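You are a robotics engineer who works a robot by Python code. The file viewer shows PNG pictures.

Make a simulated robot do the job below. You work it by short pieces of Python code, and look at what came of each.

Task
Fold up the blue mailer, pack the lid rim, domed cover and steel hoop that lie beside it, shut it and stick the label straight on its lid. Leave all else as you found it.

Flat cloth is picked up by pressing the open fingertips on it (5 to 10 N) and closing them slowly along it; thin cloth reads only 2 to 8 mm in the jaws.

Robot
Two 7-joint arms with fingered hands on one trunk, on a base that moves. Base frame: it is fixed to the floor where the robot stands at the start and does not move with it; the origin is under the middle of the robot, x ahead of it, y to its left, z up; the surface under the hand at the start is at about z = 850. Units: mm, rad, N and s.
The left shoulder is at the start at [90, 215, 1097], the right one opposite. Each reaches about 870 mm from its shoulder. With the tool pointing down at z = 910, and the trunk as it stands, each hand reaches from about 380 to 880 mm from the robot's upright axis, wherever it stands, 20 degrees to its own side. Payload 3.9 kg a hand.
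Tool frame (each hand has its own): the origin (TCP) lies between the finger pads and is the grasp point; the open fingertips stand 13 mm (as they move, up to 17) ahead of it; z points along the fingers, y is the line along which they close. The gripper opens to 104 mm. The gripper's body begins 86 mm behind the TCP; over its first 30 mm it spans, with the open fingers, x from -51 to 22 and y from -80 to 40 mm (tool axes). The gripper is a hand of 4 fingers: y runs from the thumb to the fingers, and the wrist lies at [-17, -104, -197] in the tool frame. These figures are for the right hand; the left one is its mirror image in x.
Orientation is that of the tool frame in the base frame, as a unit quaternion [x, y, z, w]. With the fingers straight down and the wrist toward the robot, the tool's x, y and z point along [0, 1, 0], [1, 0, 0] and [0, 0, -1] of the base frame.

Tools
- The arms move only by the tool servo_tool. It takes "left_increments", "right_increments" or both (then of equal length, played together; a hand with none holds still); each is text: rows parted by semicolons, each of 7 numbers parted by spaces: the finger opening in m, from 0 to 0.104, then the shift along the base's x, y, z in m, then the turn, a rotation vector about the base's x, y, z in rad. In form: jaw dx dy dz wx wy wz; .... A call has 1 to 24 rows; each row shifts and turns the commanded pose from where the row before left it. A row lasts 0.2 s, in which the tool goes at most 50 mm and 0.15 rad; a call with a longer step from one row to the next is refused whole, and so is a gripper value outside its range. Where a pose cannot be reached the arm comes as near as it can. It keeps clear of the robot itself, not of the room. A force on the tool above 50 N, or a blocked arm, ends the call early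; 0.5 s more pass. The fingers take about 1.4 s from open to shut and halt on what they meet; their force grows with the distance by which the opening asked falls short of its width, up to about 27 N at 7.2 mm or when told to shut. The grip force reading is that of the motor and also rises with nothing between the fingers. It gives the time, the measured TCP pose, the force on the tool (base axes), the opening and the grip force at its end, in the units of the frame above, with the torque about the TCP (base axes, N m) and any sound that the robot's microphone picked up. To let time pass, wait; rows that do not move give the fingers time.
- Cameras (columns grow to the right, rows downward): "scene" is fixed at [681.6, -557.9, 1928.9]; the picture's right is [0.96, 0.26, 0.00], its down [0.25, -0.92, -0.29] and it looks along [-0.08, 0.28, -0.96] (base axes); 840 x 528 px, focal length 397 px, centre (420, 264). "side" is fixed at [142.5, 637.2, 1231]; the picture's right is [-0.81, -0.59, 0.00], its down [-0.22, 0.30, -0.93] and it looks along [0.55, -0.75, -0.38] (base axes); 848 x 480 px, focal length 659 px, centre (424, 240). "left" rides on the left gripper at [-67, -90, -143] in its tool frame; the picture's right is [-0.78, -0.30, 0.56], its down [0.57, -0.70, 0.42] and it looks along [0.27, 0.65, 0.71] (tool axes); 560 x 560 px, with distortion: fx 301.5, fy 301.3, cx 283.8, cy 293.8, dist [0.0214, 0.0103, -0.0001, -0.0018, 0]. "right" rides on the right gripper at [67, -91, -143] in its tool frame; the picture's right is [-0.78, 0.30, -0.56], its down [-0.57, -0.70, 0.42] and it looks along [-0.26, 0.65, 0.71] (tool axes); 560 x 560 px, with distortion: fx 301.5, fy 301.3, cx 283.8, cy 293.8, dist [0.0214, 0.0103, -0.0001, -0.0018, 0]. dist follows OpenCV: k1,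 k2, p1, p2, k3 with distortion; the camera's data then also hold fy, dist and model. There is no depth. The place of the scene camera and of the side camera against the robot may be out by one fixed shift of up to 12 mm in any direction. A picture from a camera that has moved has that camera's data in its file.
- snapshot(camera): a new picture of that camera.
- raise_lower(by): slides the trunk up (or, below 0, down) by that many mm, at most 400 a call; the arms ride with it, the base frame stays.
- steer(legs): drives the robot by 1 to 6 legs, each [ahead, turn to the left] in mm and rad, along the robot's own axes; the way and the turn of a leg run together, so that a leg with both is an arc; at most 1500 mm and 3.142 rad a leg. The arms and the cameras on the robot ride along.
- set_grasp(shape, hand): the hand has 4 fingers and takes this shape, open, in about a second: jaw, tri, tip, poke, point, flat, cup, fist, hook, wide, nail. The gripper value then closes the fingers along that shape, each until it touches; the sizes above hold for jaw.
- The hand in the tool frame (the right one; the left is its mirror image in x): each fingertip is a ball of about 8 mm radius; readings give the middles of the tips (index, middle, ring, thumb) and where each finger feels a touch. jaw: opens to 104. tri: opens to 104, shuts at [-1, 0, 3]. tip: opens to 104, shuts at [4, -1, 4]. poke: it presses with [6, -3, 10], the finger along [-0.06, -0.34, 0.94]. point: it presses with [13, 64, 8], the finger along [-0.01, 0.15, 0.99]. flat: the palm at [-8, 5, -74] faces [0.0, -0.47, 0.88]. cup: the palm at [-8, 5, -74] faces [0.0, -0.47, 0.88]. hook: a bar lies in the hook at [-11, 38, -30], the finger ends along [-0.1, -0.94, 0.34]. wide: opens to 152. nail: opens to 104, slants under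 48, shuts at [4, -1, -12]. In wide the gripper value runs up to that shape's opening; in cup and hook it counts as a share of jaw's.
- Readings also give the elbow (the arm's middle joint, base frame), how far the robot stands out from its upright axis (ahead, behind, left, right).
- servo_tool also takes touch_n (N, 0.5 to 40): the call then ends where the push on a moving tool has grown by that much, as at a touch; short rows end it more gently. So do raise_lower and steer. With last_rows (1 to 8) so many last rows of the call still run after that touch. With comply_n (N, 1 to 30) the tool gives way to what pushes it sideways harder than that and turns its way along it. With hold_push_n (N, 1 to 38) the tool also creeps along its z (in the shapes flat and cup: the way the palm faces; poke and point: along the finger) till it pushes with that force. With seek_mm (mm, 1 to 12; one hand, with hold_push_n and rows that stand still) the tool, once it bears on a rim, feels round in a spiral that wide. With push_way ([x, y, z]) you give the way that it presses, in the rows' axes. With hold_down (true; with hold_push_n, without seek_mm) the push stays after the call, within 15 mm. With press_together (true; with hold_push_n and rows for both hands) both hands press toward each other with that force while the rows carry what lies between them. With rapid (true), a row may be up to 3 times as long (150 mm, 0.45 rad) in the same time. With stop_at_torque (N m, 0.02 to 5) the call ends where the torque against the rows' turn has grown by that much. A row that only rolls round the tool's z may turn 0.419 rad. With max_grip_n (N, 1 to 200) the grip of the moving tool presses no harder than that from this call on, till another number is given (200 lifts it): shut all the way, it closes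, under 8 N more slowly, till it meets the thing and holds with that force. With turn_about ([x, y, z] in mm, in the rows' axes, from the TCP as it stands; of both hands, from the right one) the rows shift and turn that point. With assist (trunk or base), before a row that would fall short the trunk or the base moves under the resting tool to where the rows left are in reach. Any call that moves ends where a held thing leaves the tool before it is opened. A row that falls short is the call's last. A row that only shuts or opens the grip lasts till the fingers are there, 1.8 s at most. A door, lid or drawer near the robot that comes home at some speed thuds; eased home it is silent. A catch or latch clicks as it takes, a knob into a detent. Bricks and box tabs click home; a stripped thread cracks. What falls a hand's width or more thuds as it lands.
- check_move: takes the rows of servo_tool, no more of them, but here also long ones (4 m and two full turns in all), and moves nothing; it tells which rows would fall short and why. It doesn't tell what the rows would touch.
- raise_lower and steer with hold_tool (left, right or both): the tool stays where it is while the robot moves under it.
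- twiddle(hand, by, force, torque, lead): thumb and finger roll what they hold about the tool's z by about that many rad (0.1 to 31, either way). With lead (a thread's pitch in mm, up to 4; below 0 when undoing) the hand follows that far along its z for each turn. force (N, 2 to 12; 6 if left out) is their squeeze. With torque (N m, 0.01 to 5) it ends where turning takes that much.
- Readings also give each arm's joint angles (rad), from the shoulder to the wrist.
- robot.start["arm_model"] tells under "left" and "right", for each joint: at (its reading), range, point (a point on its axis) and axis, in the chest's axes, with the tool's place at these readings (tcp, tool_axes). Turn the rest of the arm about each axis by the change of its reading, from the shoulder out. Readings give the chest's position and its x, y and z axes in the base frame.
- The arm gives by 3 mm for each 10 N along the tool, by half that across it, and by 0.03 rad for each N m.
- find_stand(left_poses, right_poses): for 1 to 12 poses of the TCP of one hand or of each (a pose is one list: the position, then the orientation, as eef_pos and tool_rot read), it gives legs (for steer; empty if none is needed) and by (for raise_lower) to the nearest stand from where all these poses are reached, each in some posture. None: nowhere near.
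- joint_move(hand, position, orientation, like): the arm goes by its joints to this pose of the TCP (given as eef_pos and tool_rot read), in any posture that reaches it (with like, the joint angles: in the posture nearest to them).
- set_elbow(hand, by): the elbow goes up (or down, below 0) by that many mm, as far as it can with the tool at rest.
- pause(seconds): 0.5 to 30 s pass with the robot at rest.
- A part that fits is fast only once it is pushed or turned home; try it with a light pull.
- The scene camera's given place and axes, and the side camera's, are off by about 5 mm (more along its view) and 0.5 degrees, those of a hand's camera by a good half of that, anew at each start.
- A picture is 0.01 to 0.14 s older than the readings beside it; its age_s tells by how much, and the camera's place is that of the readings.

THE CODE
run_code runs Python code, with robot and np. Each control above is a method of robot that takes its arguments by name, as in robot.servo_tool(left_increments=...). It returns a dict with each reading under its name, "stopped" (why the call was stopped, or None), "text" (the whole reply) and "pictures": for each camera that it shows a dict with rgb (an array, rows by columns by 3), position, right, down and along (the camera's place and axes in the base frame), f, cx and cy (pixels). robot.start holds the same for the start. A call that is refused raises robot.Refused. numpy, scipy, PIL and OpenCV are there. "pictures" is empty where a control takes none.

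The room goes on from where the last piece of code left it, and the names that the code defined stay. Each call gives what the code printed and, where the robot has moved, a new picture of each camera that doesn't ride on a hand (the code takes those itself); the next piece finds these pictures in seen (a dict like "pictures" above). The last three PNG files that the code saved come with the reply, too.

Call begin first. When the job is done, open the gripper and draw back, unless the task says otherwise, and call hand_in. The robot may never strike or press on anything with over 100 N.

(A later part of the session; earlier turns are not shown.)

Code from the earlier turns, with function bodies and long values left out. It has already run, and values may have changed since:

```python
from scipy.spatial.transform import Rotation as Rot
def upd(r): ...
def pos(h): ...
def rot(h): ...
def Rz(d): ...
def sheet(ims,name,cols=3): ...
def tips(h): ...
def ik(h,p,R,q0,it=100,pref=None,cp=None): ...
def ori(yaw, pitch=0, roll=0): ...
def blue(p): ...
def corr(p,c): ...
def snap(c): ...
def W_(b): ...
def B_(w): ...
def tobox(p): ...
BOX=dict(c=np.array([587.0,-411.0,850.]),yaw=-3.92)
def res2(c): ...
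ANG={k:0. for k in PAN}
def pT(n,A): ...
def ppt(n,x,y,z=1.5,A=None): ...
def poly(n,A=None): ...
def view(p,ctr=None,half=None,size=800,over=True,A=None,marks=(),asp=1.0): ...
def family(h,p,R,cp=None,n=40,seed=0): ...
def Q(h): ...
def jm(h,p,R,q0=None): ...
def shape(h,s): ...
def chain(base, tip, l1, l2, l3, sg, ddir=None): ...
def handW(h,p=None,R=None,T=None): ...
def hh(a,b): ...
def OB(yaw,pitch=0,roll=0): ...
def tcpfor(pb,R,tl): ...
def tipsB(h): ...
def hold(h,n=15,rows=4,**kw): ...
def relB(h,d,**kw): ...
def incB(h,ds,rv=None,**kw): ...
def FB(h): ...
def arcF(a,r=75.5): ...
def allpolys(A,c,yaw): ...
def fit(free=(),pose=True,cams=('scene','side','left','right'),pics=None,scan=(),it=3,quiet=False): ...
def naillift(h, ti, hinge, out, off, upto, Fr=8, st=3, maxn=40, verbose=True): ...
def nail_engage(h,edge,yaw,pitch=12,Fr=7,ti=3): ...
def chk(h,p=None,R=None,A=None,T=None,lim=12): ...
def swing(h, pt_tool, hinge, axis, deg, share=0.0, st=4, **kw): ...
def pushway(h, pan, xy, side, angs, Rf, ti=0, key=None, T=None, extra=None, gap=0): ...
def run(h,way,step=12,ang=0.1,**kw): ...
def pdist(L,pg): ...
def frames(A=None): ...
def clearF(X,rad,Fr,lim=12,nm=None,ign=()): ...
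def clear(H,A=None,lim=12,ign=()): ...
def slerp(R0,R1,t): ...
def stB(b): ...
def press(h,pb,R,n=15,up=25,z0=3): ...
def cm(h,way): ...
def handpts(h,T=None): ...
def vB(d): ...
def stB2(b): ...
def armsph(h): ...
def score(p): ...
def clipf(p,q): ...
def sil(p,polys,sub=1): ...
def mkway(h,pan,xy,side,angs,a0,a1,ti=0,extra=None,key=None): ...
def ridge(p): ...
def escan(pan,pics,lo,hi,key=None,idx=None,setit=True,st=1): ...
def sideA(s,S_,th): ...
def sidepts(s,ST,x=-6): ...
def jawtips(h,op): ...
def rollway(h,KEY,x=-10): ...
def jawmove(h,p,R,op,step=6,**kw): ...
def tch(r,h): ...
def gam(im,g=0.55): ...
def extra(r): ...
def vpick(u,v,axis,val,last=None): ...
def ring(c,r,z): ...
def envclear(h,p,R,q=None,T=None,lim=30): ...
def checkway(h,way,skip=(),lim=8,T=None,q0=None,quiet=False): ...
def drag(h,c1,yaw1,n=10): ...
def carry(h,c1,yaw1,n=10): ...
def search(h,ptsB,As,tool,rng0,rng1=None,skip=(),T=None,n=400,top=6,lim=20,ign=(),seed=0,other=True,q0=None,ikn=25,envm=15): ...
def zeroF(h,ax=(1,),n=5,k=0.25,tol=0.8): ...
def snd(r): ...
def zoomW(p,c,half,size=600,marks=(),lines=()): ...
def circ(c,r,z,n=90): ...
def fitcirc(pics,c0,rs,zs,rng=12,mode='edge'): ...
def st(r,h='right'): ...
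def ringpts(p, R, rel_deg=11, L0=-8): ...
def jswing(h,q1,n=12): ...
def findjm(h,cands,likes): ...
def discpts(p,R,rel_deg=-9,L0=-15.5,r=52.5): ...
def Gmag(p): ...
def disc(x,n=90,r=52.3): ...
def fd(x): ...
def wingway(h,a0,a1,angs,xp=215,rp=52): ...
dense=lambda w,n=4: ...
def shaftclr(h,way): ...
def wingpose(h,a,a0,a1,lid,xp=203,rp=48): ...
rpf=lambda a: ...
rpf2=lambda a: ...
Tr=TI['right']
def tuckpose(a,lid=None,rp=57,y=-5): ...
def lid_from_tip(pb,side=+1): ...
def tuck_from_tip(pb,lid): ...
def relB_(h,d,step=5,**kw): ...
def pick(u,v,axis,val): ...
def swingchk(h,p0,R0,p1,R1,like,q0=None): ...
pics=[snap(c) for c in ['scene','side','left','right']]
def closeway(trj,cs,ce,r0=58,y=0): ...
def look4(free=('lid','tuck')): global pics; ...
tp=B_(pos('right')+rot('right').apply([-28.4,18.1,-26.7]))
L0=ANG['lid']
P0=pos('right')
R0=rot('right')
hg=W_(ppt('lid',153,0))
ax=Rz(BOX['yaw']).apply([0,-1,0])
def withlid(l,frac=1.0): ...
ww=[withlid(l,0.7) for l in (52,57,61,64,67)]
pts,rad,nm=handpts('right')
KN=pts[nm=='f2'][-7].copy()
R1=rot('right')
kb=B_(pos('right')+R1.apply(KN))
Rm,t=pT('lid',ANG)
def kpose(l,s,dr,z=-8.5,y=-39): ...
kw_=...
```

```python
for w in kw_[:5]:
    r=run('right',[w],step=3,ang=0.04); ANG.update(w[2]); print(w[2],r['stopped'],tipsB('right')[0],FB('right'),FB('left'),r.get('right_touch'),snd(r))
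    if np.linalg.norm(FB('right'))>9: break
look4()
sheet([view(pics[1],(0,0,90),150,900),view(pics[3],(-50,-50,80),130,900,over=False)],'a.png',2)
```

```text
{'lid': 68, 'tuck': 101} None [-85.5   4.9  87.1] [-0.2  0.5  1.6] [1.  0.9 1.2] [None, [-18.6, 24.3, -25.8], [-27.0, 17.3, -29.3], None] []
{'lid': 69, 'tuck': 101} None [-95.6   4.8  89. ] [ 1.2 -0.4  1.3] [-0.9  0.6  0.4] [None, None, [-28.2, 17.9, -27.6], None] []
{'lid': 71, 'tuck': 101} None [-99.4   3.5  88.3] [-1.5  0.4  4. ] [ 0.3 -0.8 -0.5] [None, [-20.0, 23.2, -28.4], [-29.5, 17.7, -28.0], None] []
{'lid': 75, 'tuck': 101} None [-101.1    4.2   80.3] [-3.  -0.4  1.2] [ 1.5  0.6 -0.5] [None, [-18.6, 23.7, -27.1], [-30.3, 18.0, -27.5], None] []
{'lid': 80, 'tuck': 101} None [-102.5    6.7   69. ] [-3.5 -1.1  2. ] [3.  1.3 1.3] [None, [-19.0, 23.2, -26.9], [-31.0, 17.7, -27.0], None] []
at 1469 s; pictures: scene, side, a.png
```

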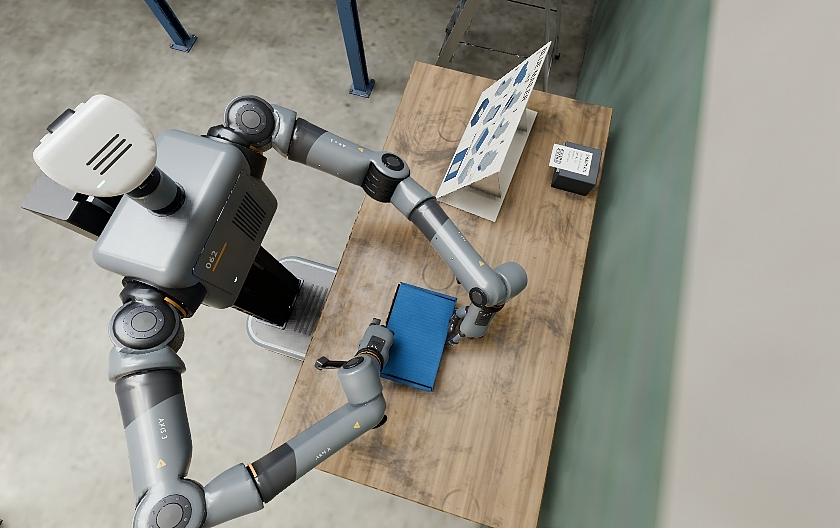

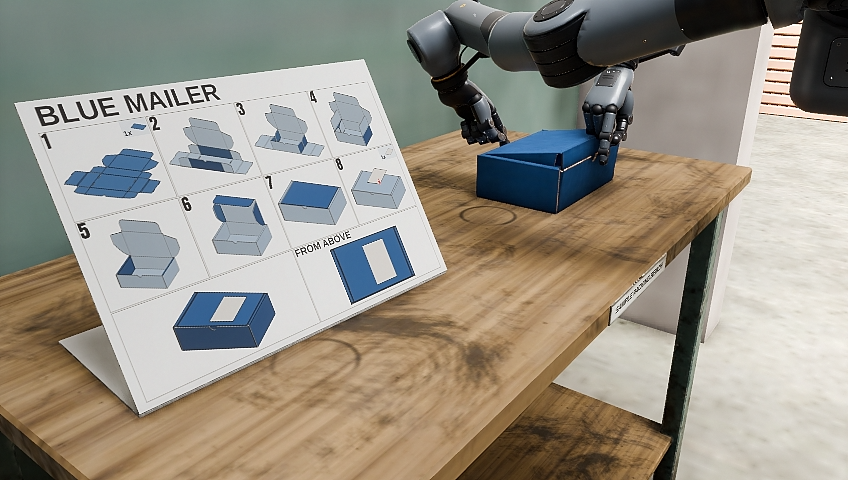

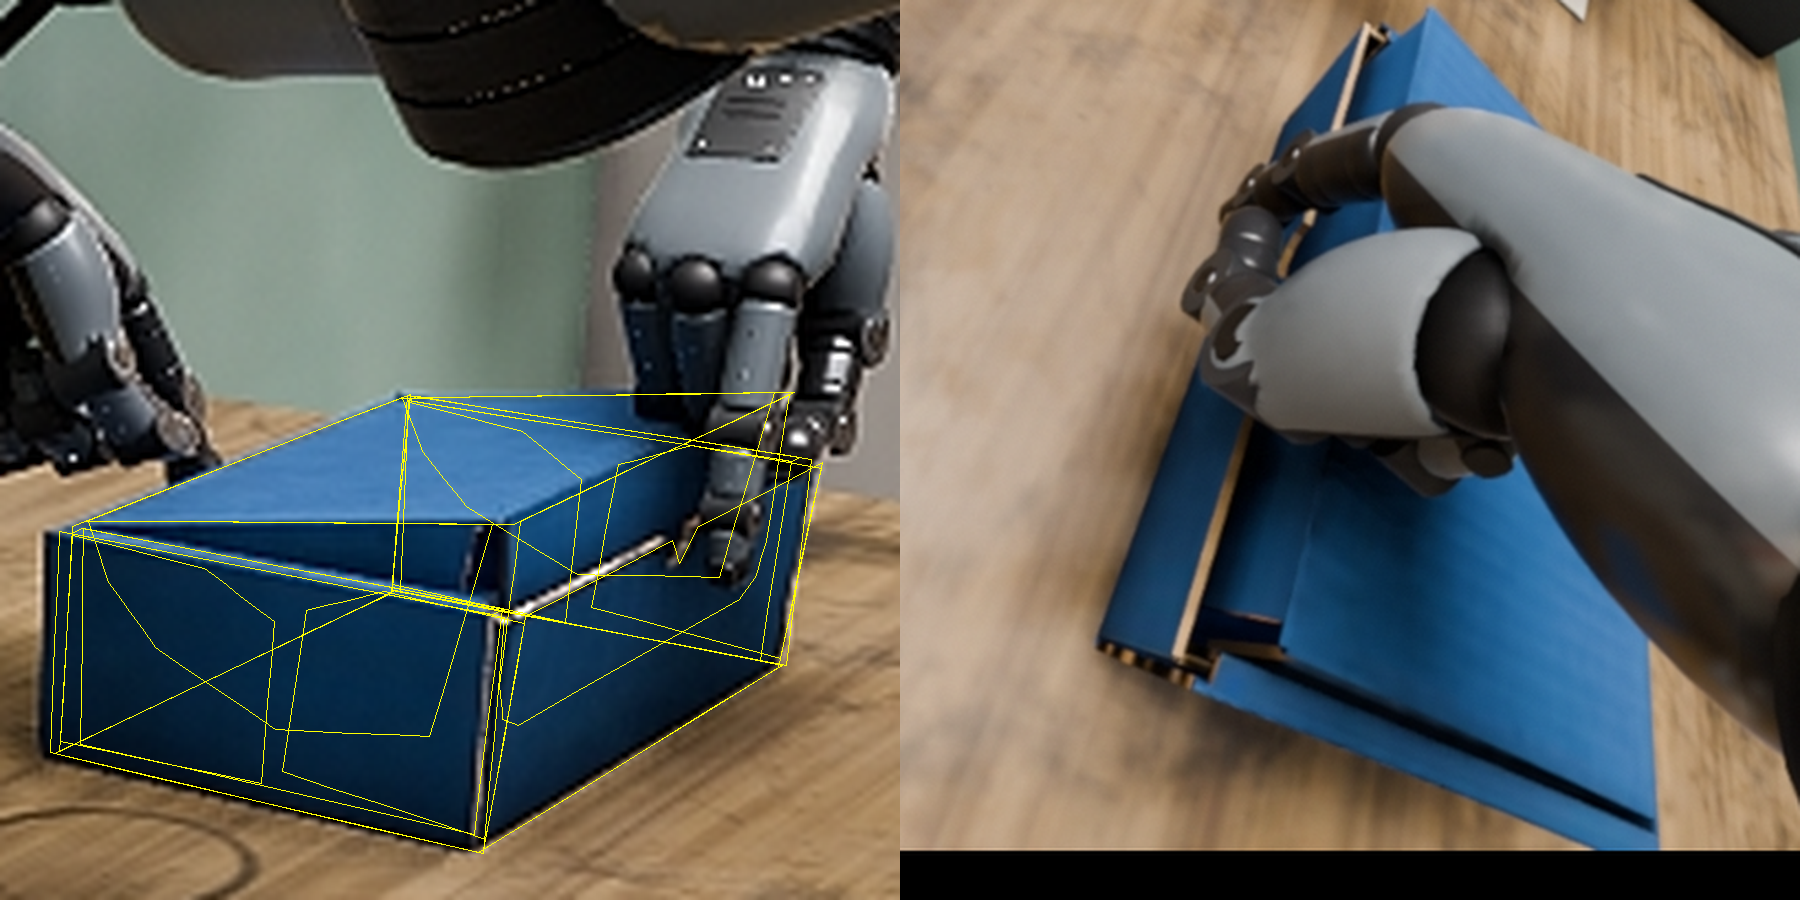

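```python
kw_=[kpose(80.5,290,35),kpose(81,286,42),kpose(82,279,45),kpose(85,277,44),kpose(88,277,42)]
print([B_(w[0]+w[1].apply(Tr)).round() for w in kw_]); 
for w in kw_:
    H=handW('right',w[0],w[1]); Rm,t=pT('lid',{**ANG,**w[2]}); print(w[2],clear(H,w[2],8),((B_(H[0][H[2]=='f1'])-t)@Rm)[-7].round())
cm('right',kw_)
for w in kw_[:4]:
    r=run('right',[w],step=3,ang=0.04); ANG.update(w[2]); print(w[2],r['stopped'],tipsB('right')[0],FB('right'),FB('left'),r.get('right_touch'),snd(r))
    if np.linalg.norm(FB('right'))>9: break
look4()
sheet([view(pics[1],(0,0,90),150,900,over=False),view(pics[3],(-50,-50,80),130,900,over=False)],'a.png',2)
```

```text
[array([-109.,    7.,   74.]), array([-109.,    7.,   79.]), array([-104.,    7.,   79.]), array([-102.,    7.,   71.]), array([-102.,    7.,   63.])]
{'lid': 80.5, 'tuck': 101} {'lid': (-1.5, 'f2'), 'tuck': (3.1, 'f1')} [311. -28. -10.]
{'lid': 81, 'tuck': 101} {'lid': (-1.4, 'f2'), 'tuck': (4.2, 'f1')} [307. -28. -12.]
{'lid': 82, 'tuck': 101} {'lid': (-1.4, 'f2'), 'tuck': (5.1, 'f1')} [299. -28. -14.]
{'lid': 85, 'tuck': 99} {'F': (5.0, 'f0'), 'lid': (-1.4, 'f2'), 'tuck': (6.3, 'f1')} [297. -28. -14.]
{'lid': 88, 'tuck': 96} {'F': (2.0, 'f0'), 'lid': (-1.4, 'f2'), 'tuck': (6.7, 'f1')} [297. -28. -15.]
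every row is in reach
right fingertips at the last pose, as now bent (base frame): [[541.0, -442.0, 912.0], [578.0, -504.0, 970.0], [598.0, -508.0, 969.0], [543.0, -470.0, 944.0]]
{'lid': 80.5, 'tuck': 101} None [-108.     4.7   73.5] [-0.8  0.5  0.9] [ 0.7 -0.5  0. ] [None, None, [-32.1, 19.2, -27.1], None] []
{'lid': 81, 'tuck': 101} None [-108.5    5.4   78.6] [-0.1 -0.4  1.1] [2.2 0.3 0. ] [None, [-18.1, 22.9, -25.1], [-32.4, 19.1, -26.9], None] []
{'lid': 82, 'tuck': 101} None [-102.4    4.4   77.8] [0.4 0.2 1.3] [1.7 0.7 0.2] [None, [-13.8, 23.8, -21.2], None, None] []
{'lid': 85, 'tuck': 99} None [-100.4    3.4   71.1] [0.2 0.6 1.7] [ 1.  -0.7 -0.2] [None, [-14.2, 22.8, -22.0], None, None] []
at 1474 s; pictures: scene, side, a.png
```

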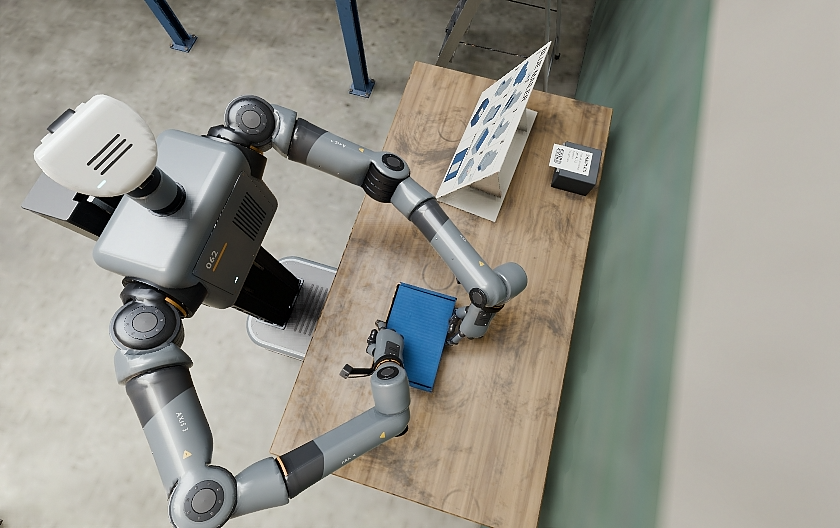

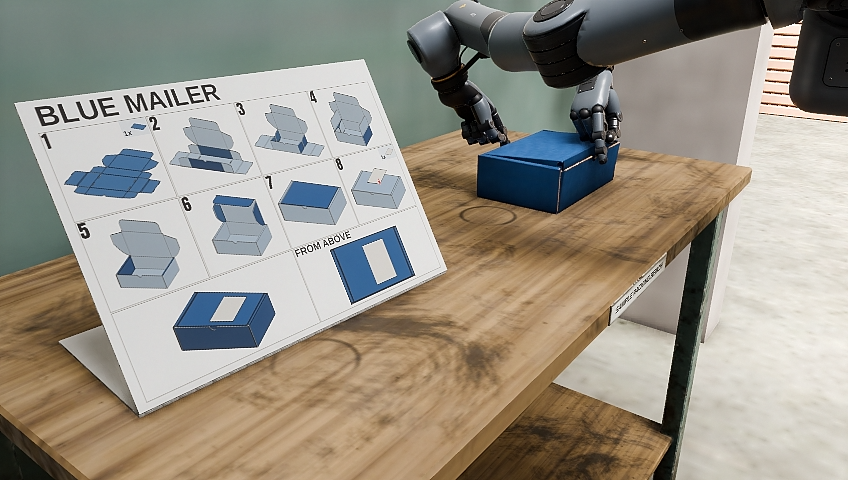

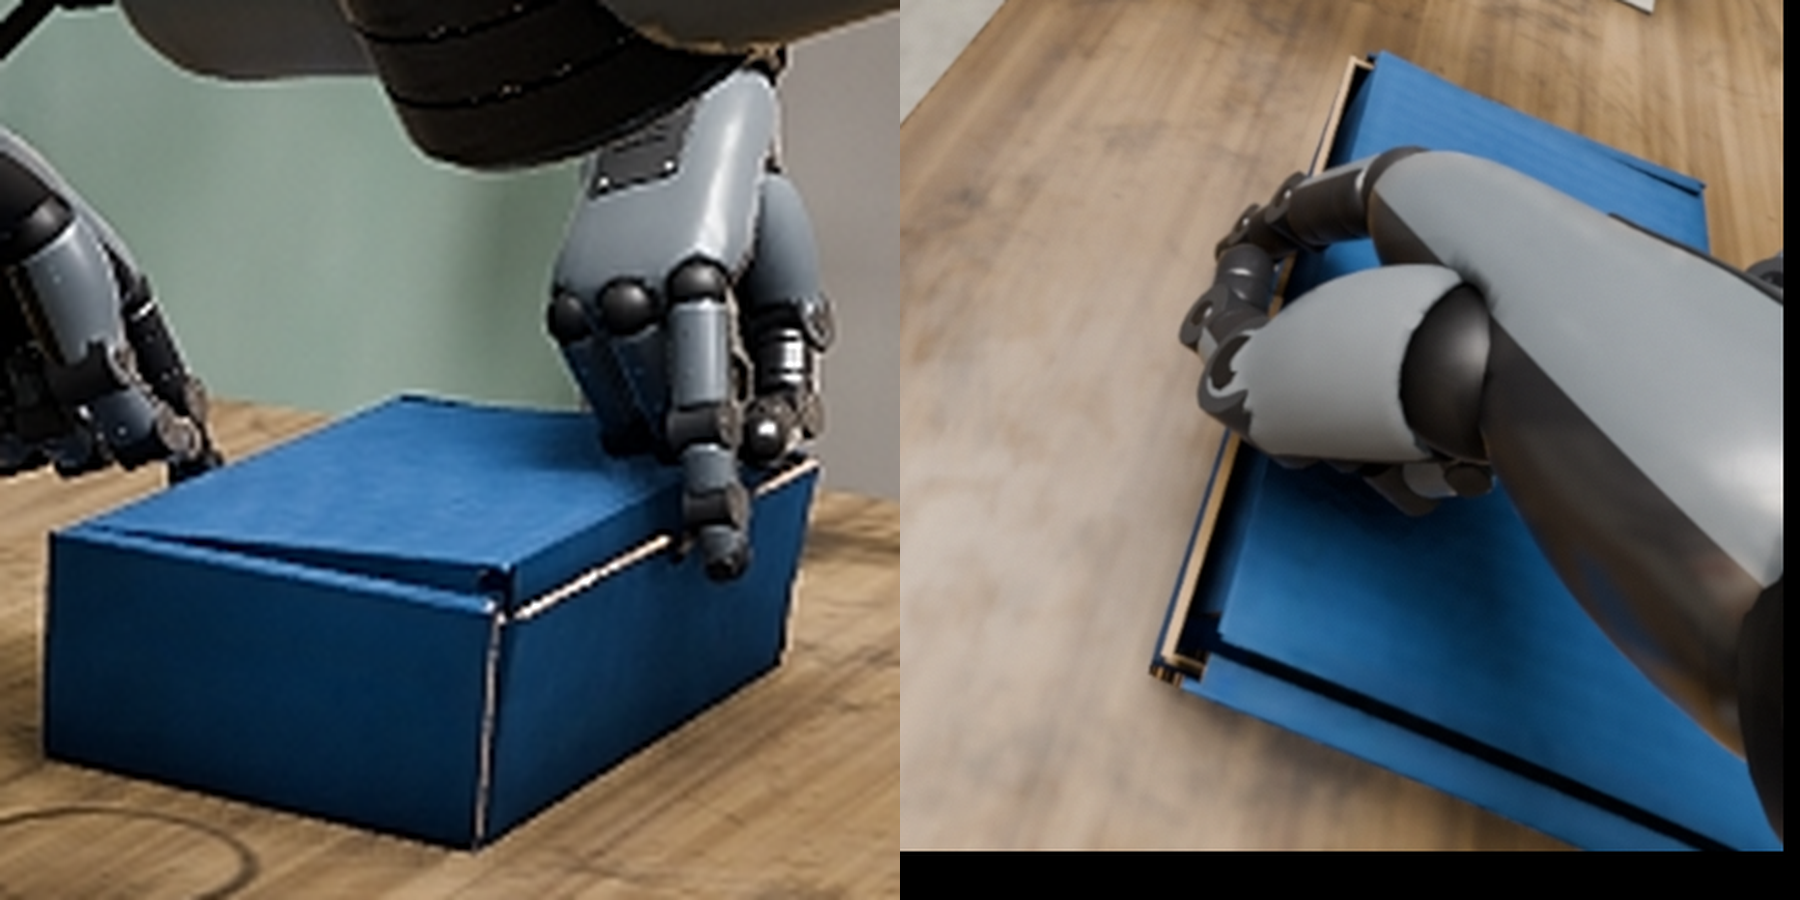

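```python
for i in range(7):
    r=relB_('right',(-0.5,0,-3),step=3); f=FB('right'); print(tipsB('right')[0],f,FB('left'),r.get('right_touch'),snd(r))
    if f[2]>7: break
look4()
sheet([view(pics[1],(0,0,90),150,900,over=False),view(pics[3],(-50,-50,80),130,900,over=False)],'a.png',2)
```

```text
[-101.2    3.9   67.4] [ 1.7 -0.5  1. ] [0.6 0.5 0.2] [None, [-13.4, 23.1, -21.5], [-34.1, 19.0, -27.0], None] []
[-101.8    5.2   64.5] [0.4 0.5 2. ] [ 1.2 -0.4  0.7] [None, None, [-33.8, 18.3, -27.2], None] []
[-102.4    4.4   62.3] [-0.1 -0.5  1. ] [ 1.9 -0.1 -0.5] [None, None, [-34.7, 19.1, -27.7], None] []
[-103.3    5.    58.4] [ 0.6 -0.3  0.9] [0.9 0.  0.7] [None, None, [-34.8, 17.9, -27.3], None] []
[-103.4    5.2   57.2] [ 1.  -0.8  3.7] [ 1.  -0.2  0.9] [None, None, [-34.8, 18.9, -28.0], None] []
[-103.8    5.3   56.9] [0.5 0.3 8.3] [ 0.7 -0.4 -0.5] [None, None, [-35.2, 18.1, -28.1], None] []
at 1479 s; pictures: scene, side, a.png
```

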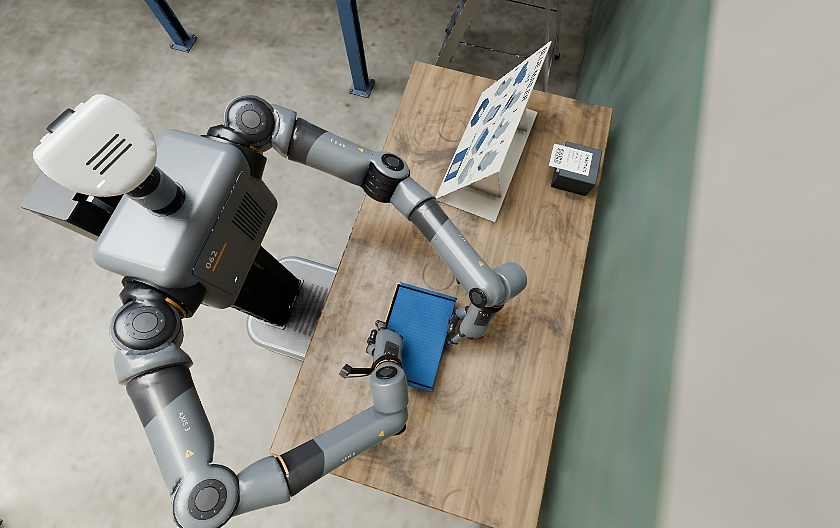

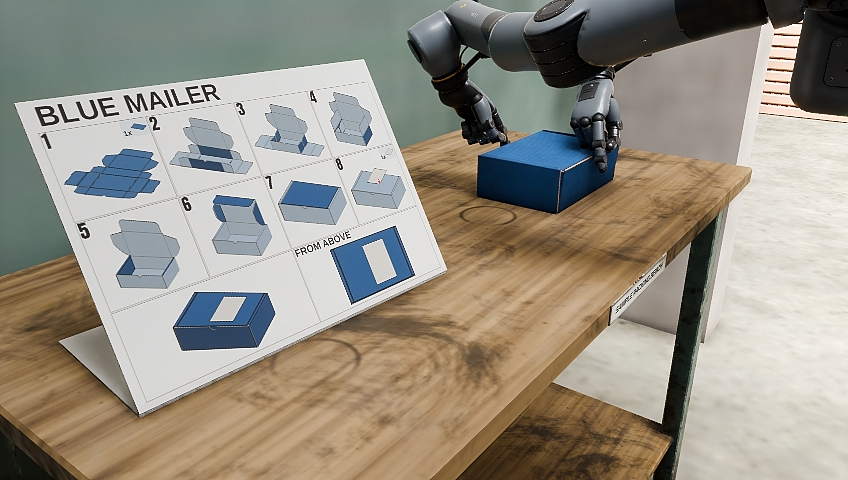

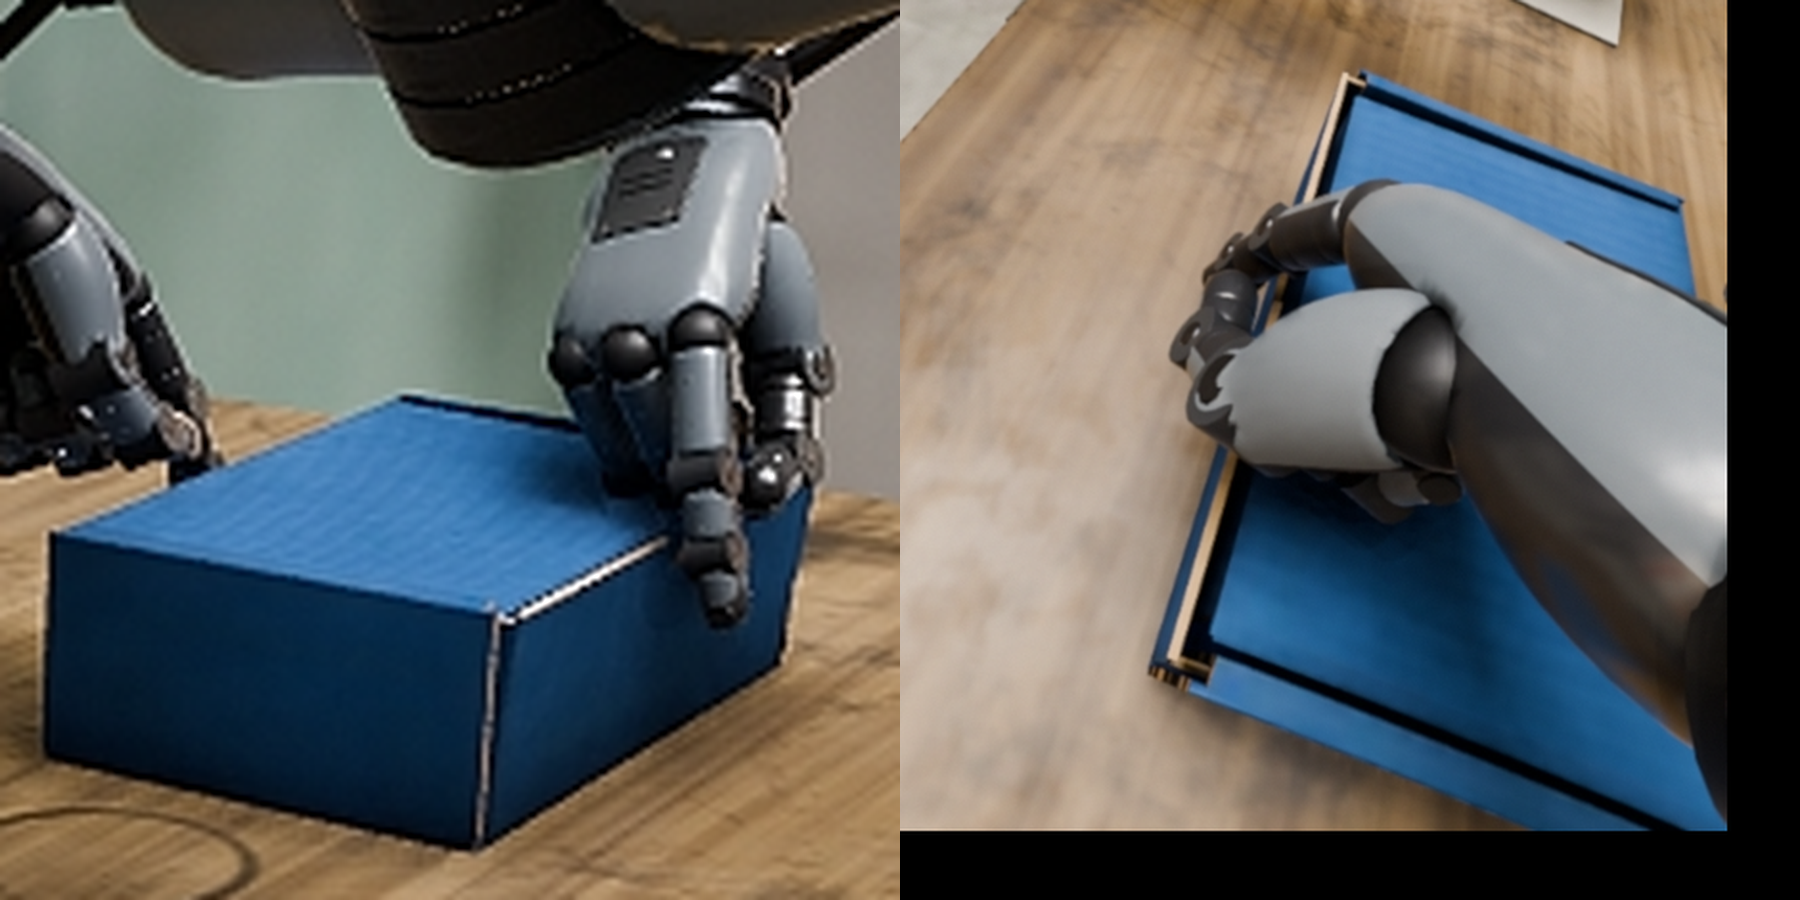

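```python
r=upd(robot.pause(seconds=2))
for i in range(5):
    r=relB_('right',(0,0,3),step=3); print(tipsB('right')[0],FB('right'),r.get('right_touch'),snd(r))
r=upd(robot.pause(seconds=3)); print(FB('right'),r.get('right_touch'))
look4()
sheet([view(pics[1],(0,0,90),150,900,over=False),view(pics[3],(-50,-50,80),130,900,over=False)],'a.png',2)
```

```text
[-103.4    4.7   56.4] [-0.4 -1.5  5.1] [None, None, [-34.9, 18.9, -28.5], None] []
[-104.7    4.7   58.4] [-0.2  0.1 -0.7] None []
[-103.4    4.6   61.6] [-1.   0.5 -0.1] None []
[-105.1    4.3   65.1] [-0.6 -0.  -0.1] None []
[-104.5    5.1   67.2] [-0.2  0.3 -0.9] None []
[ 0.  -0.2  0.1] None
at 1487 s; pictures: scene, side, a.png
```

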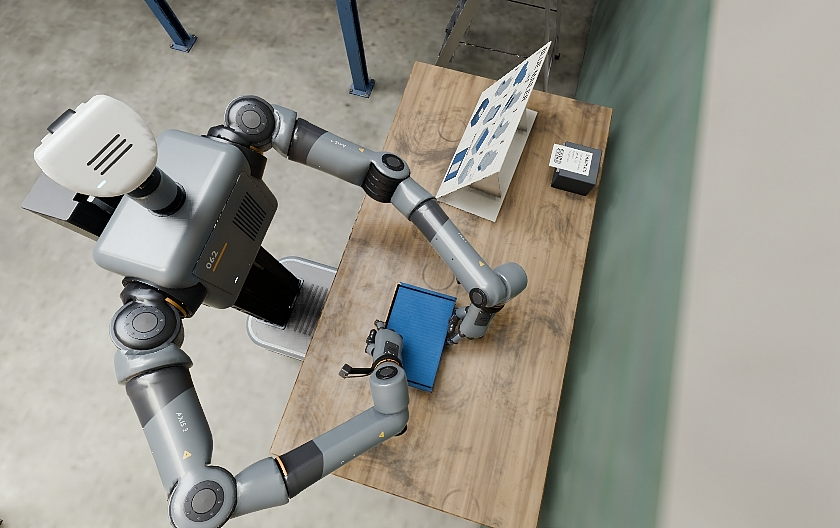

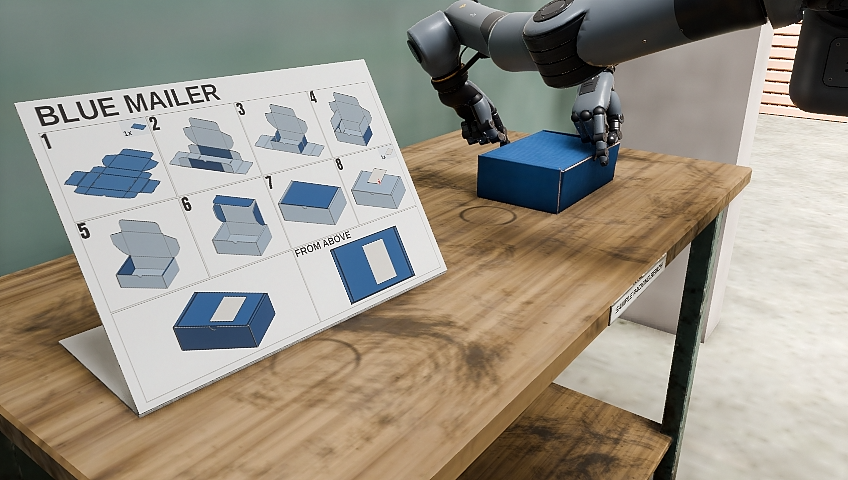

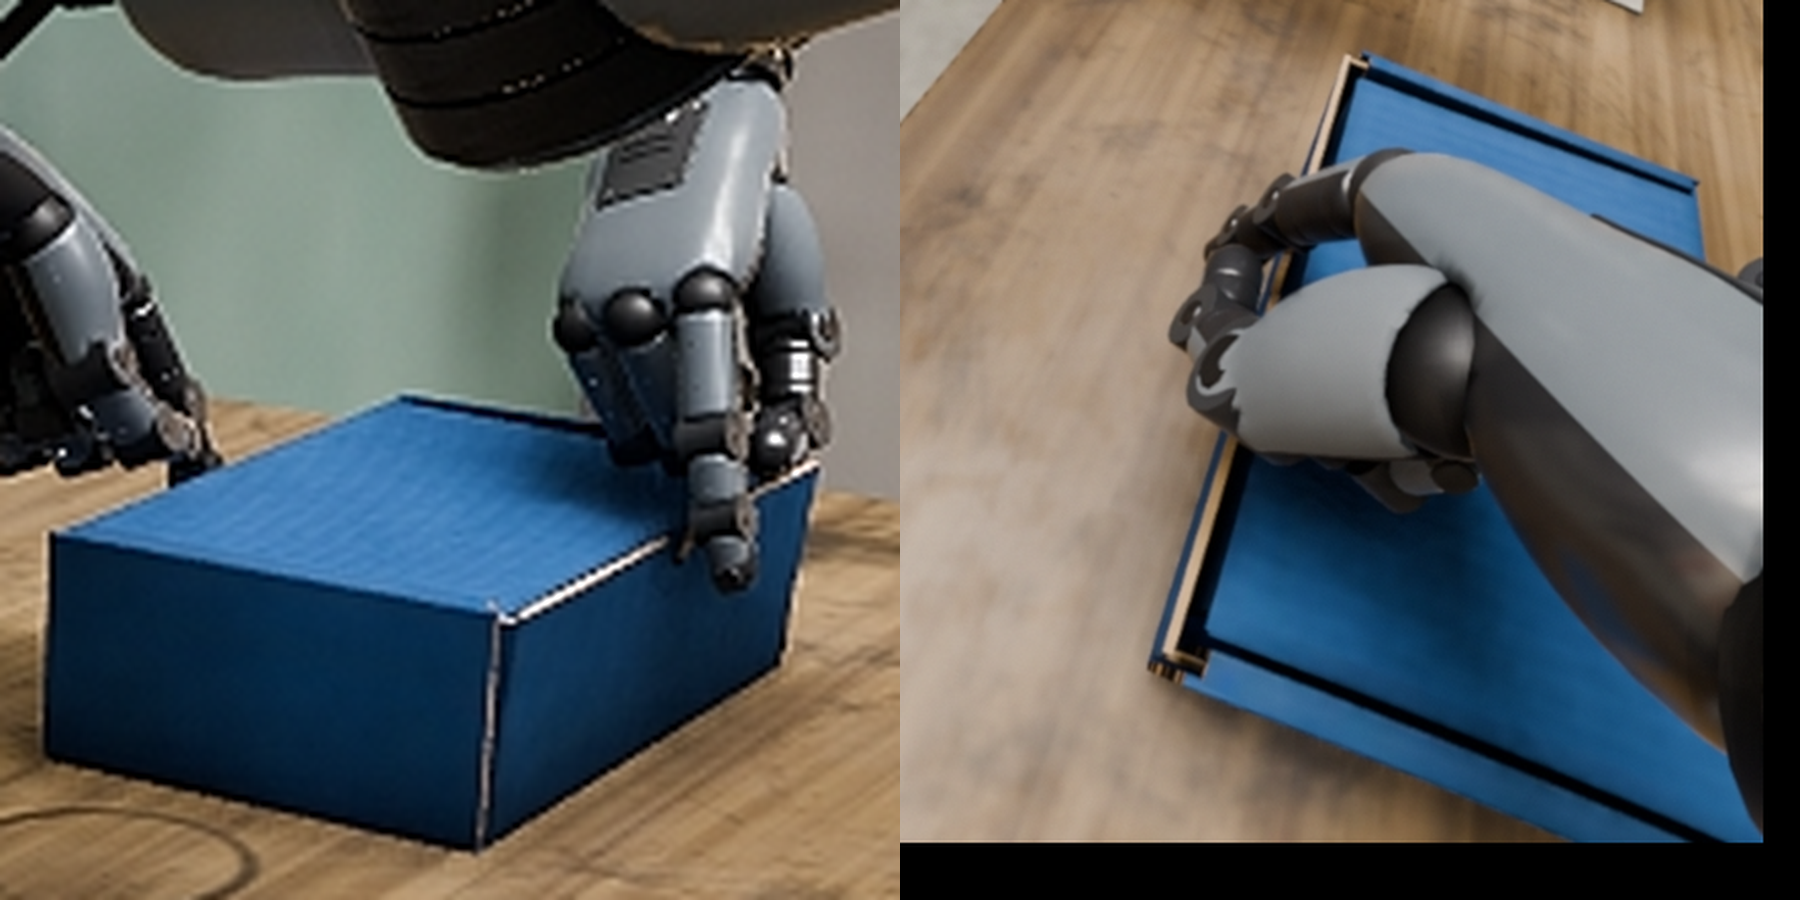

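```python
ANG['lid']=90; ANG['tuck']=90
r=relB_('right',(0,17,3),step=6)
for i in range(10):
    r=relB_('right',(2.5,0,0),step=3); f=FB('right'); print(tipsB('right')[0],f,FB('left'),r.get('right_touch'),snd(r))
    if f[0]<-6: break
pa=snap('right')
r=upd(robot.pause(seconds=2))
r=relB_('right',(-16,0,4),step=4)
pb_=snap('right')
sheet([view(pa,(-50,-50,80),130,900,over=False),view(pb_,(-50,-50,80),130,900,over=False)],'a.png',2)
```

```text
[-101.7   21.9   71.1] [-0.6  0.5  0.3] [1.3 0.  0.5] None []
[-98.6  21.9  70.3] [ 0.2 -0.3 -0.4] [ 0.5  0.  -0.6] None []
[-96.6  22.7  70.5] [-0.3  0.3  0.2] [1.3 0.  0.6] None []
[-93.9  22.5  70.5] [-1.6  1.  -0.8] [ 1.2  0.1 -1. ] [[6.3, 62.0, -7.8], None, None, None] []
[-91.5  21.5  71.3] [-0.5  0.7 -0.5] [ 0.5  0.4 -0.1] [[6.5, 62.3, -7.4], None, None, None] []
[-90.7  21.1  70.9] [-0.5  0.6 -0.2] [ 1.9 -0.8  0.4] [[5.9, 62.2, -7.9], None, None, None] []
[-90.3  21.9  72.3] [-2.5 -0.1  0.4] [1.9 0.7 0.6] [[6.6, 62.2, -7.6], None, None, None] []
[-87.1  22.   70.7] [-4.3  0.1  0.5] [ 3.   0.  -1.6] [[7.1, 61.8, -7.9], None, None, None] []
[-85.2  21.6  70.6] [-6.3  1.   2.2] [ 4.   0.  -0.7] [[6.5, 62.3, -7.7], None, None, None] []
at 1497 s; pictures: scene, side, a.png
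```

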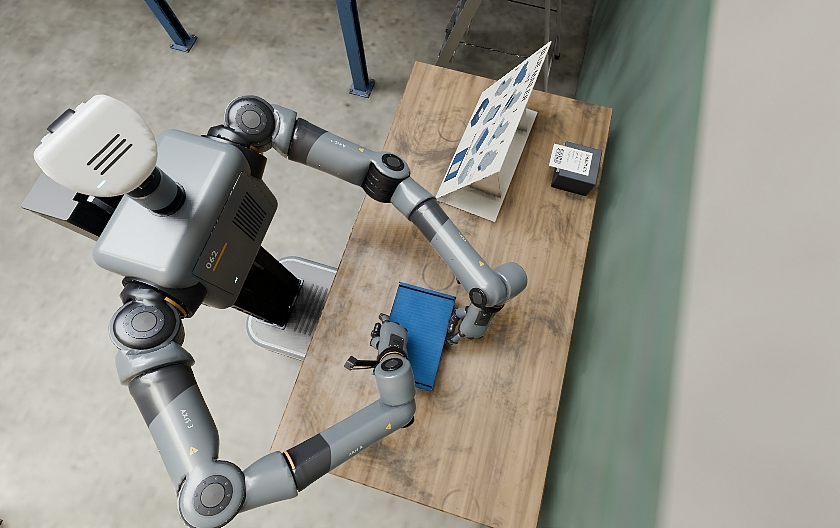

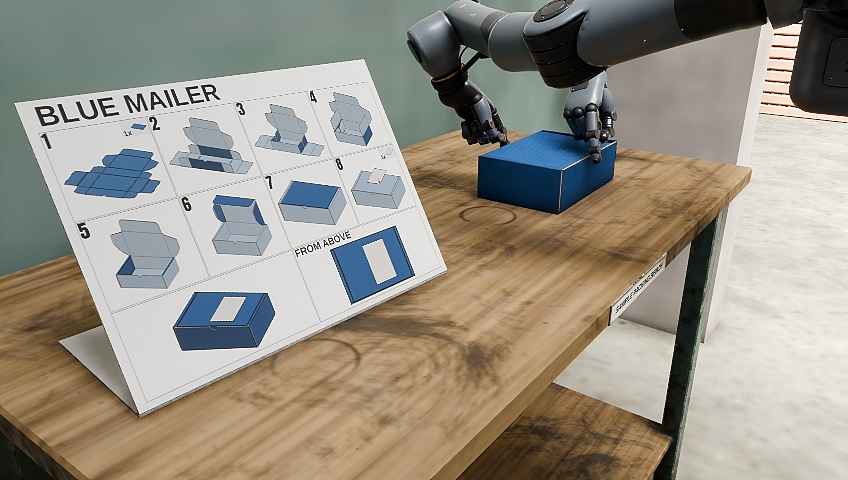

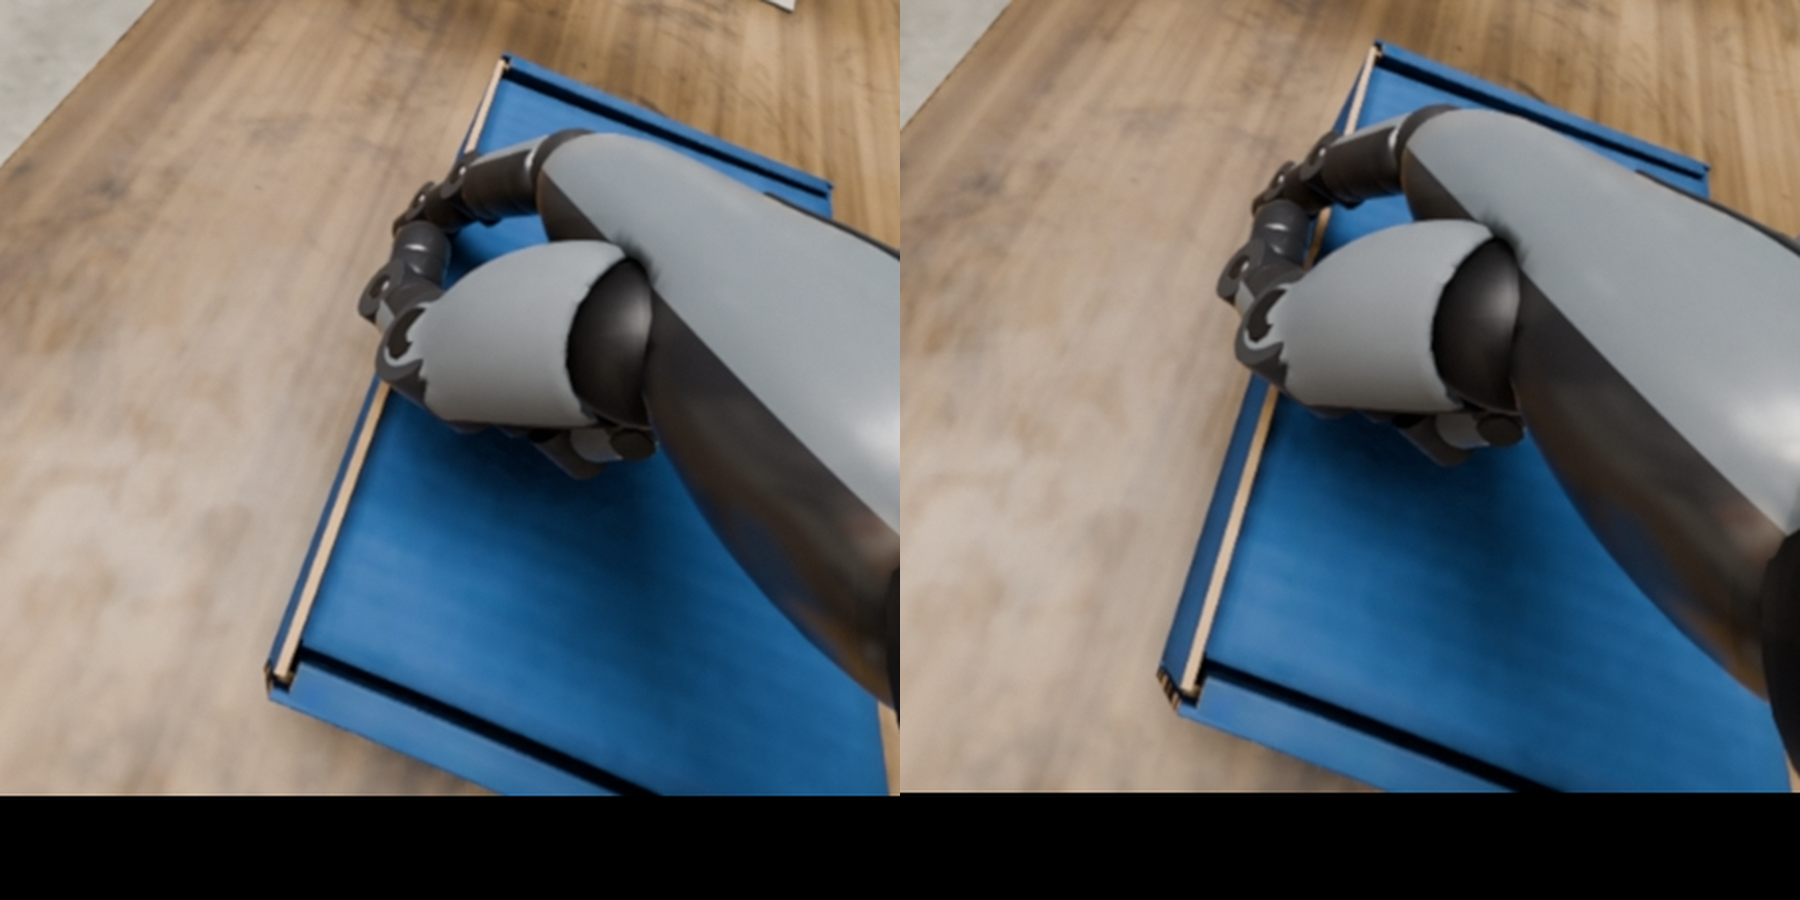

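```python
ANG['F']=90
r=relB_('right',(-5,0,40),step=10); r=relB_('right',(0,-120,140),step=25)
r=relB_('left',(8,0,0),step=4); r=relB_('left',(0,0,70),step=15); r=relB_('left',(-80,110,130),step=25)
pics=fit(free=())
sheet([view(pics[0],(0,0,40),200,700),view(pics[1],(0,0,40),200,700),view(pics[2],size=700),view(pics[3],size=700)],'a.png',2)
sheet([zoomW(pics[0],np.array([940,180,920.]),130,800),zoomW(pics[3],np.array([940,180,920.]),150,800)],'b.png',2)
```

```text
box [ 643.3 -444.8] 0.93 {}
at 1504 s; pictures: scene, side, a.png, b.png
```

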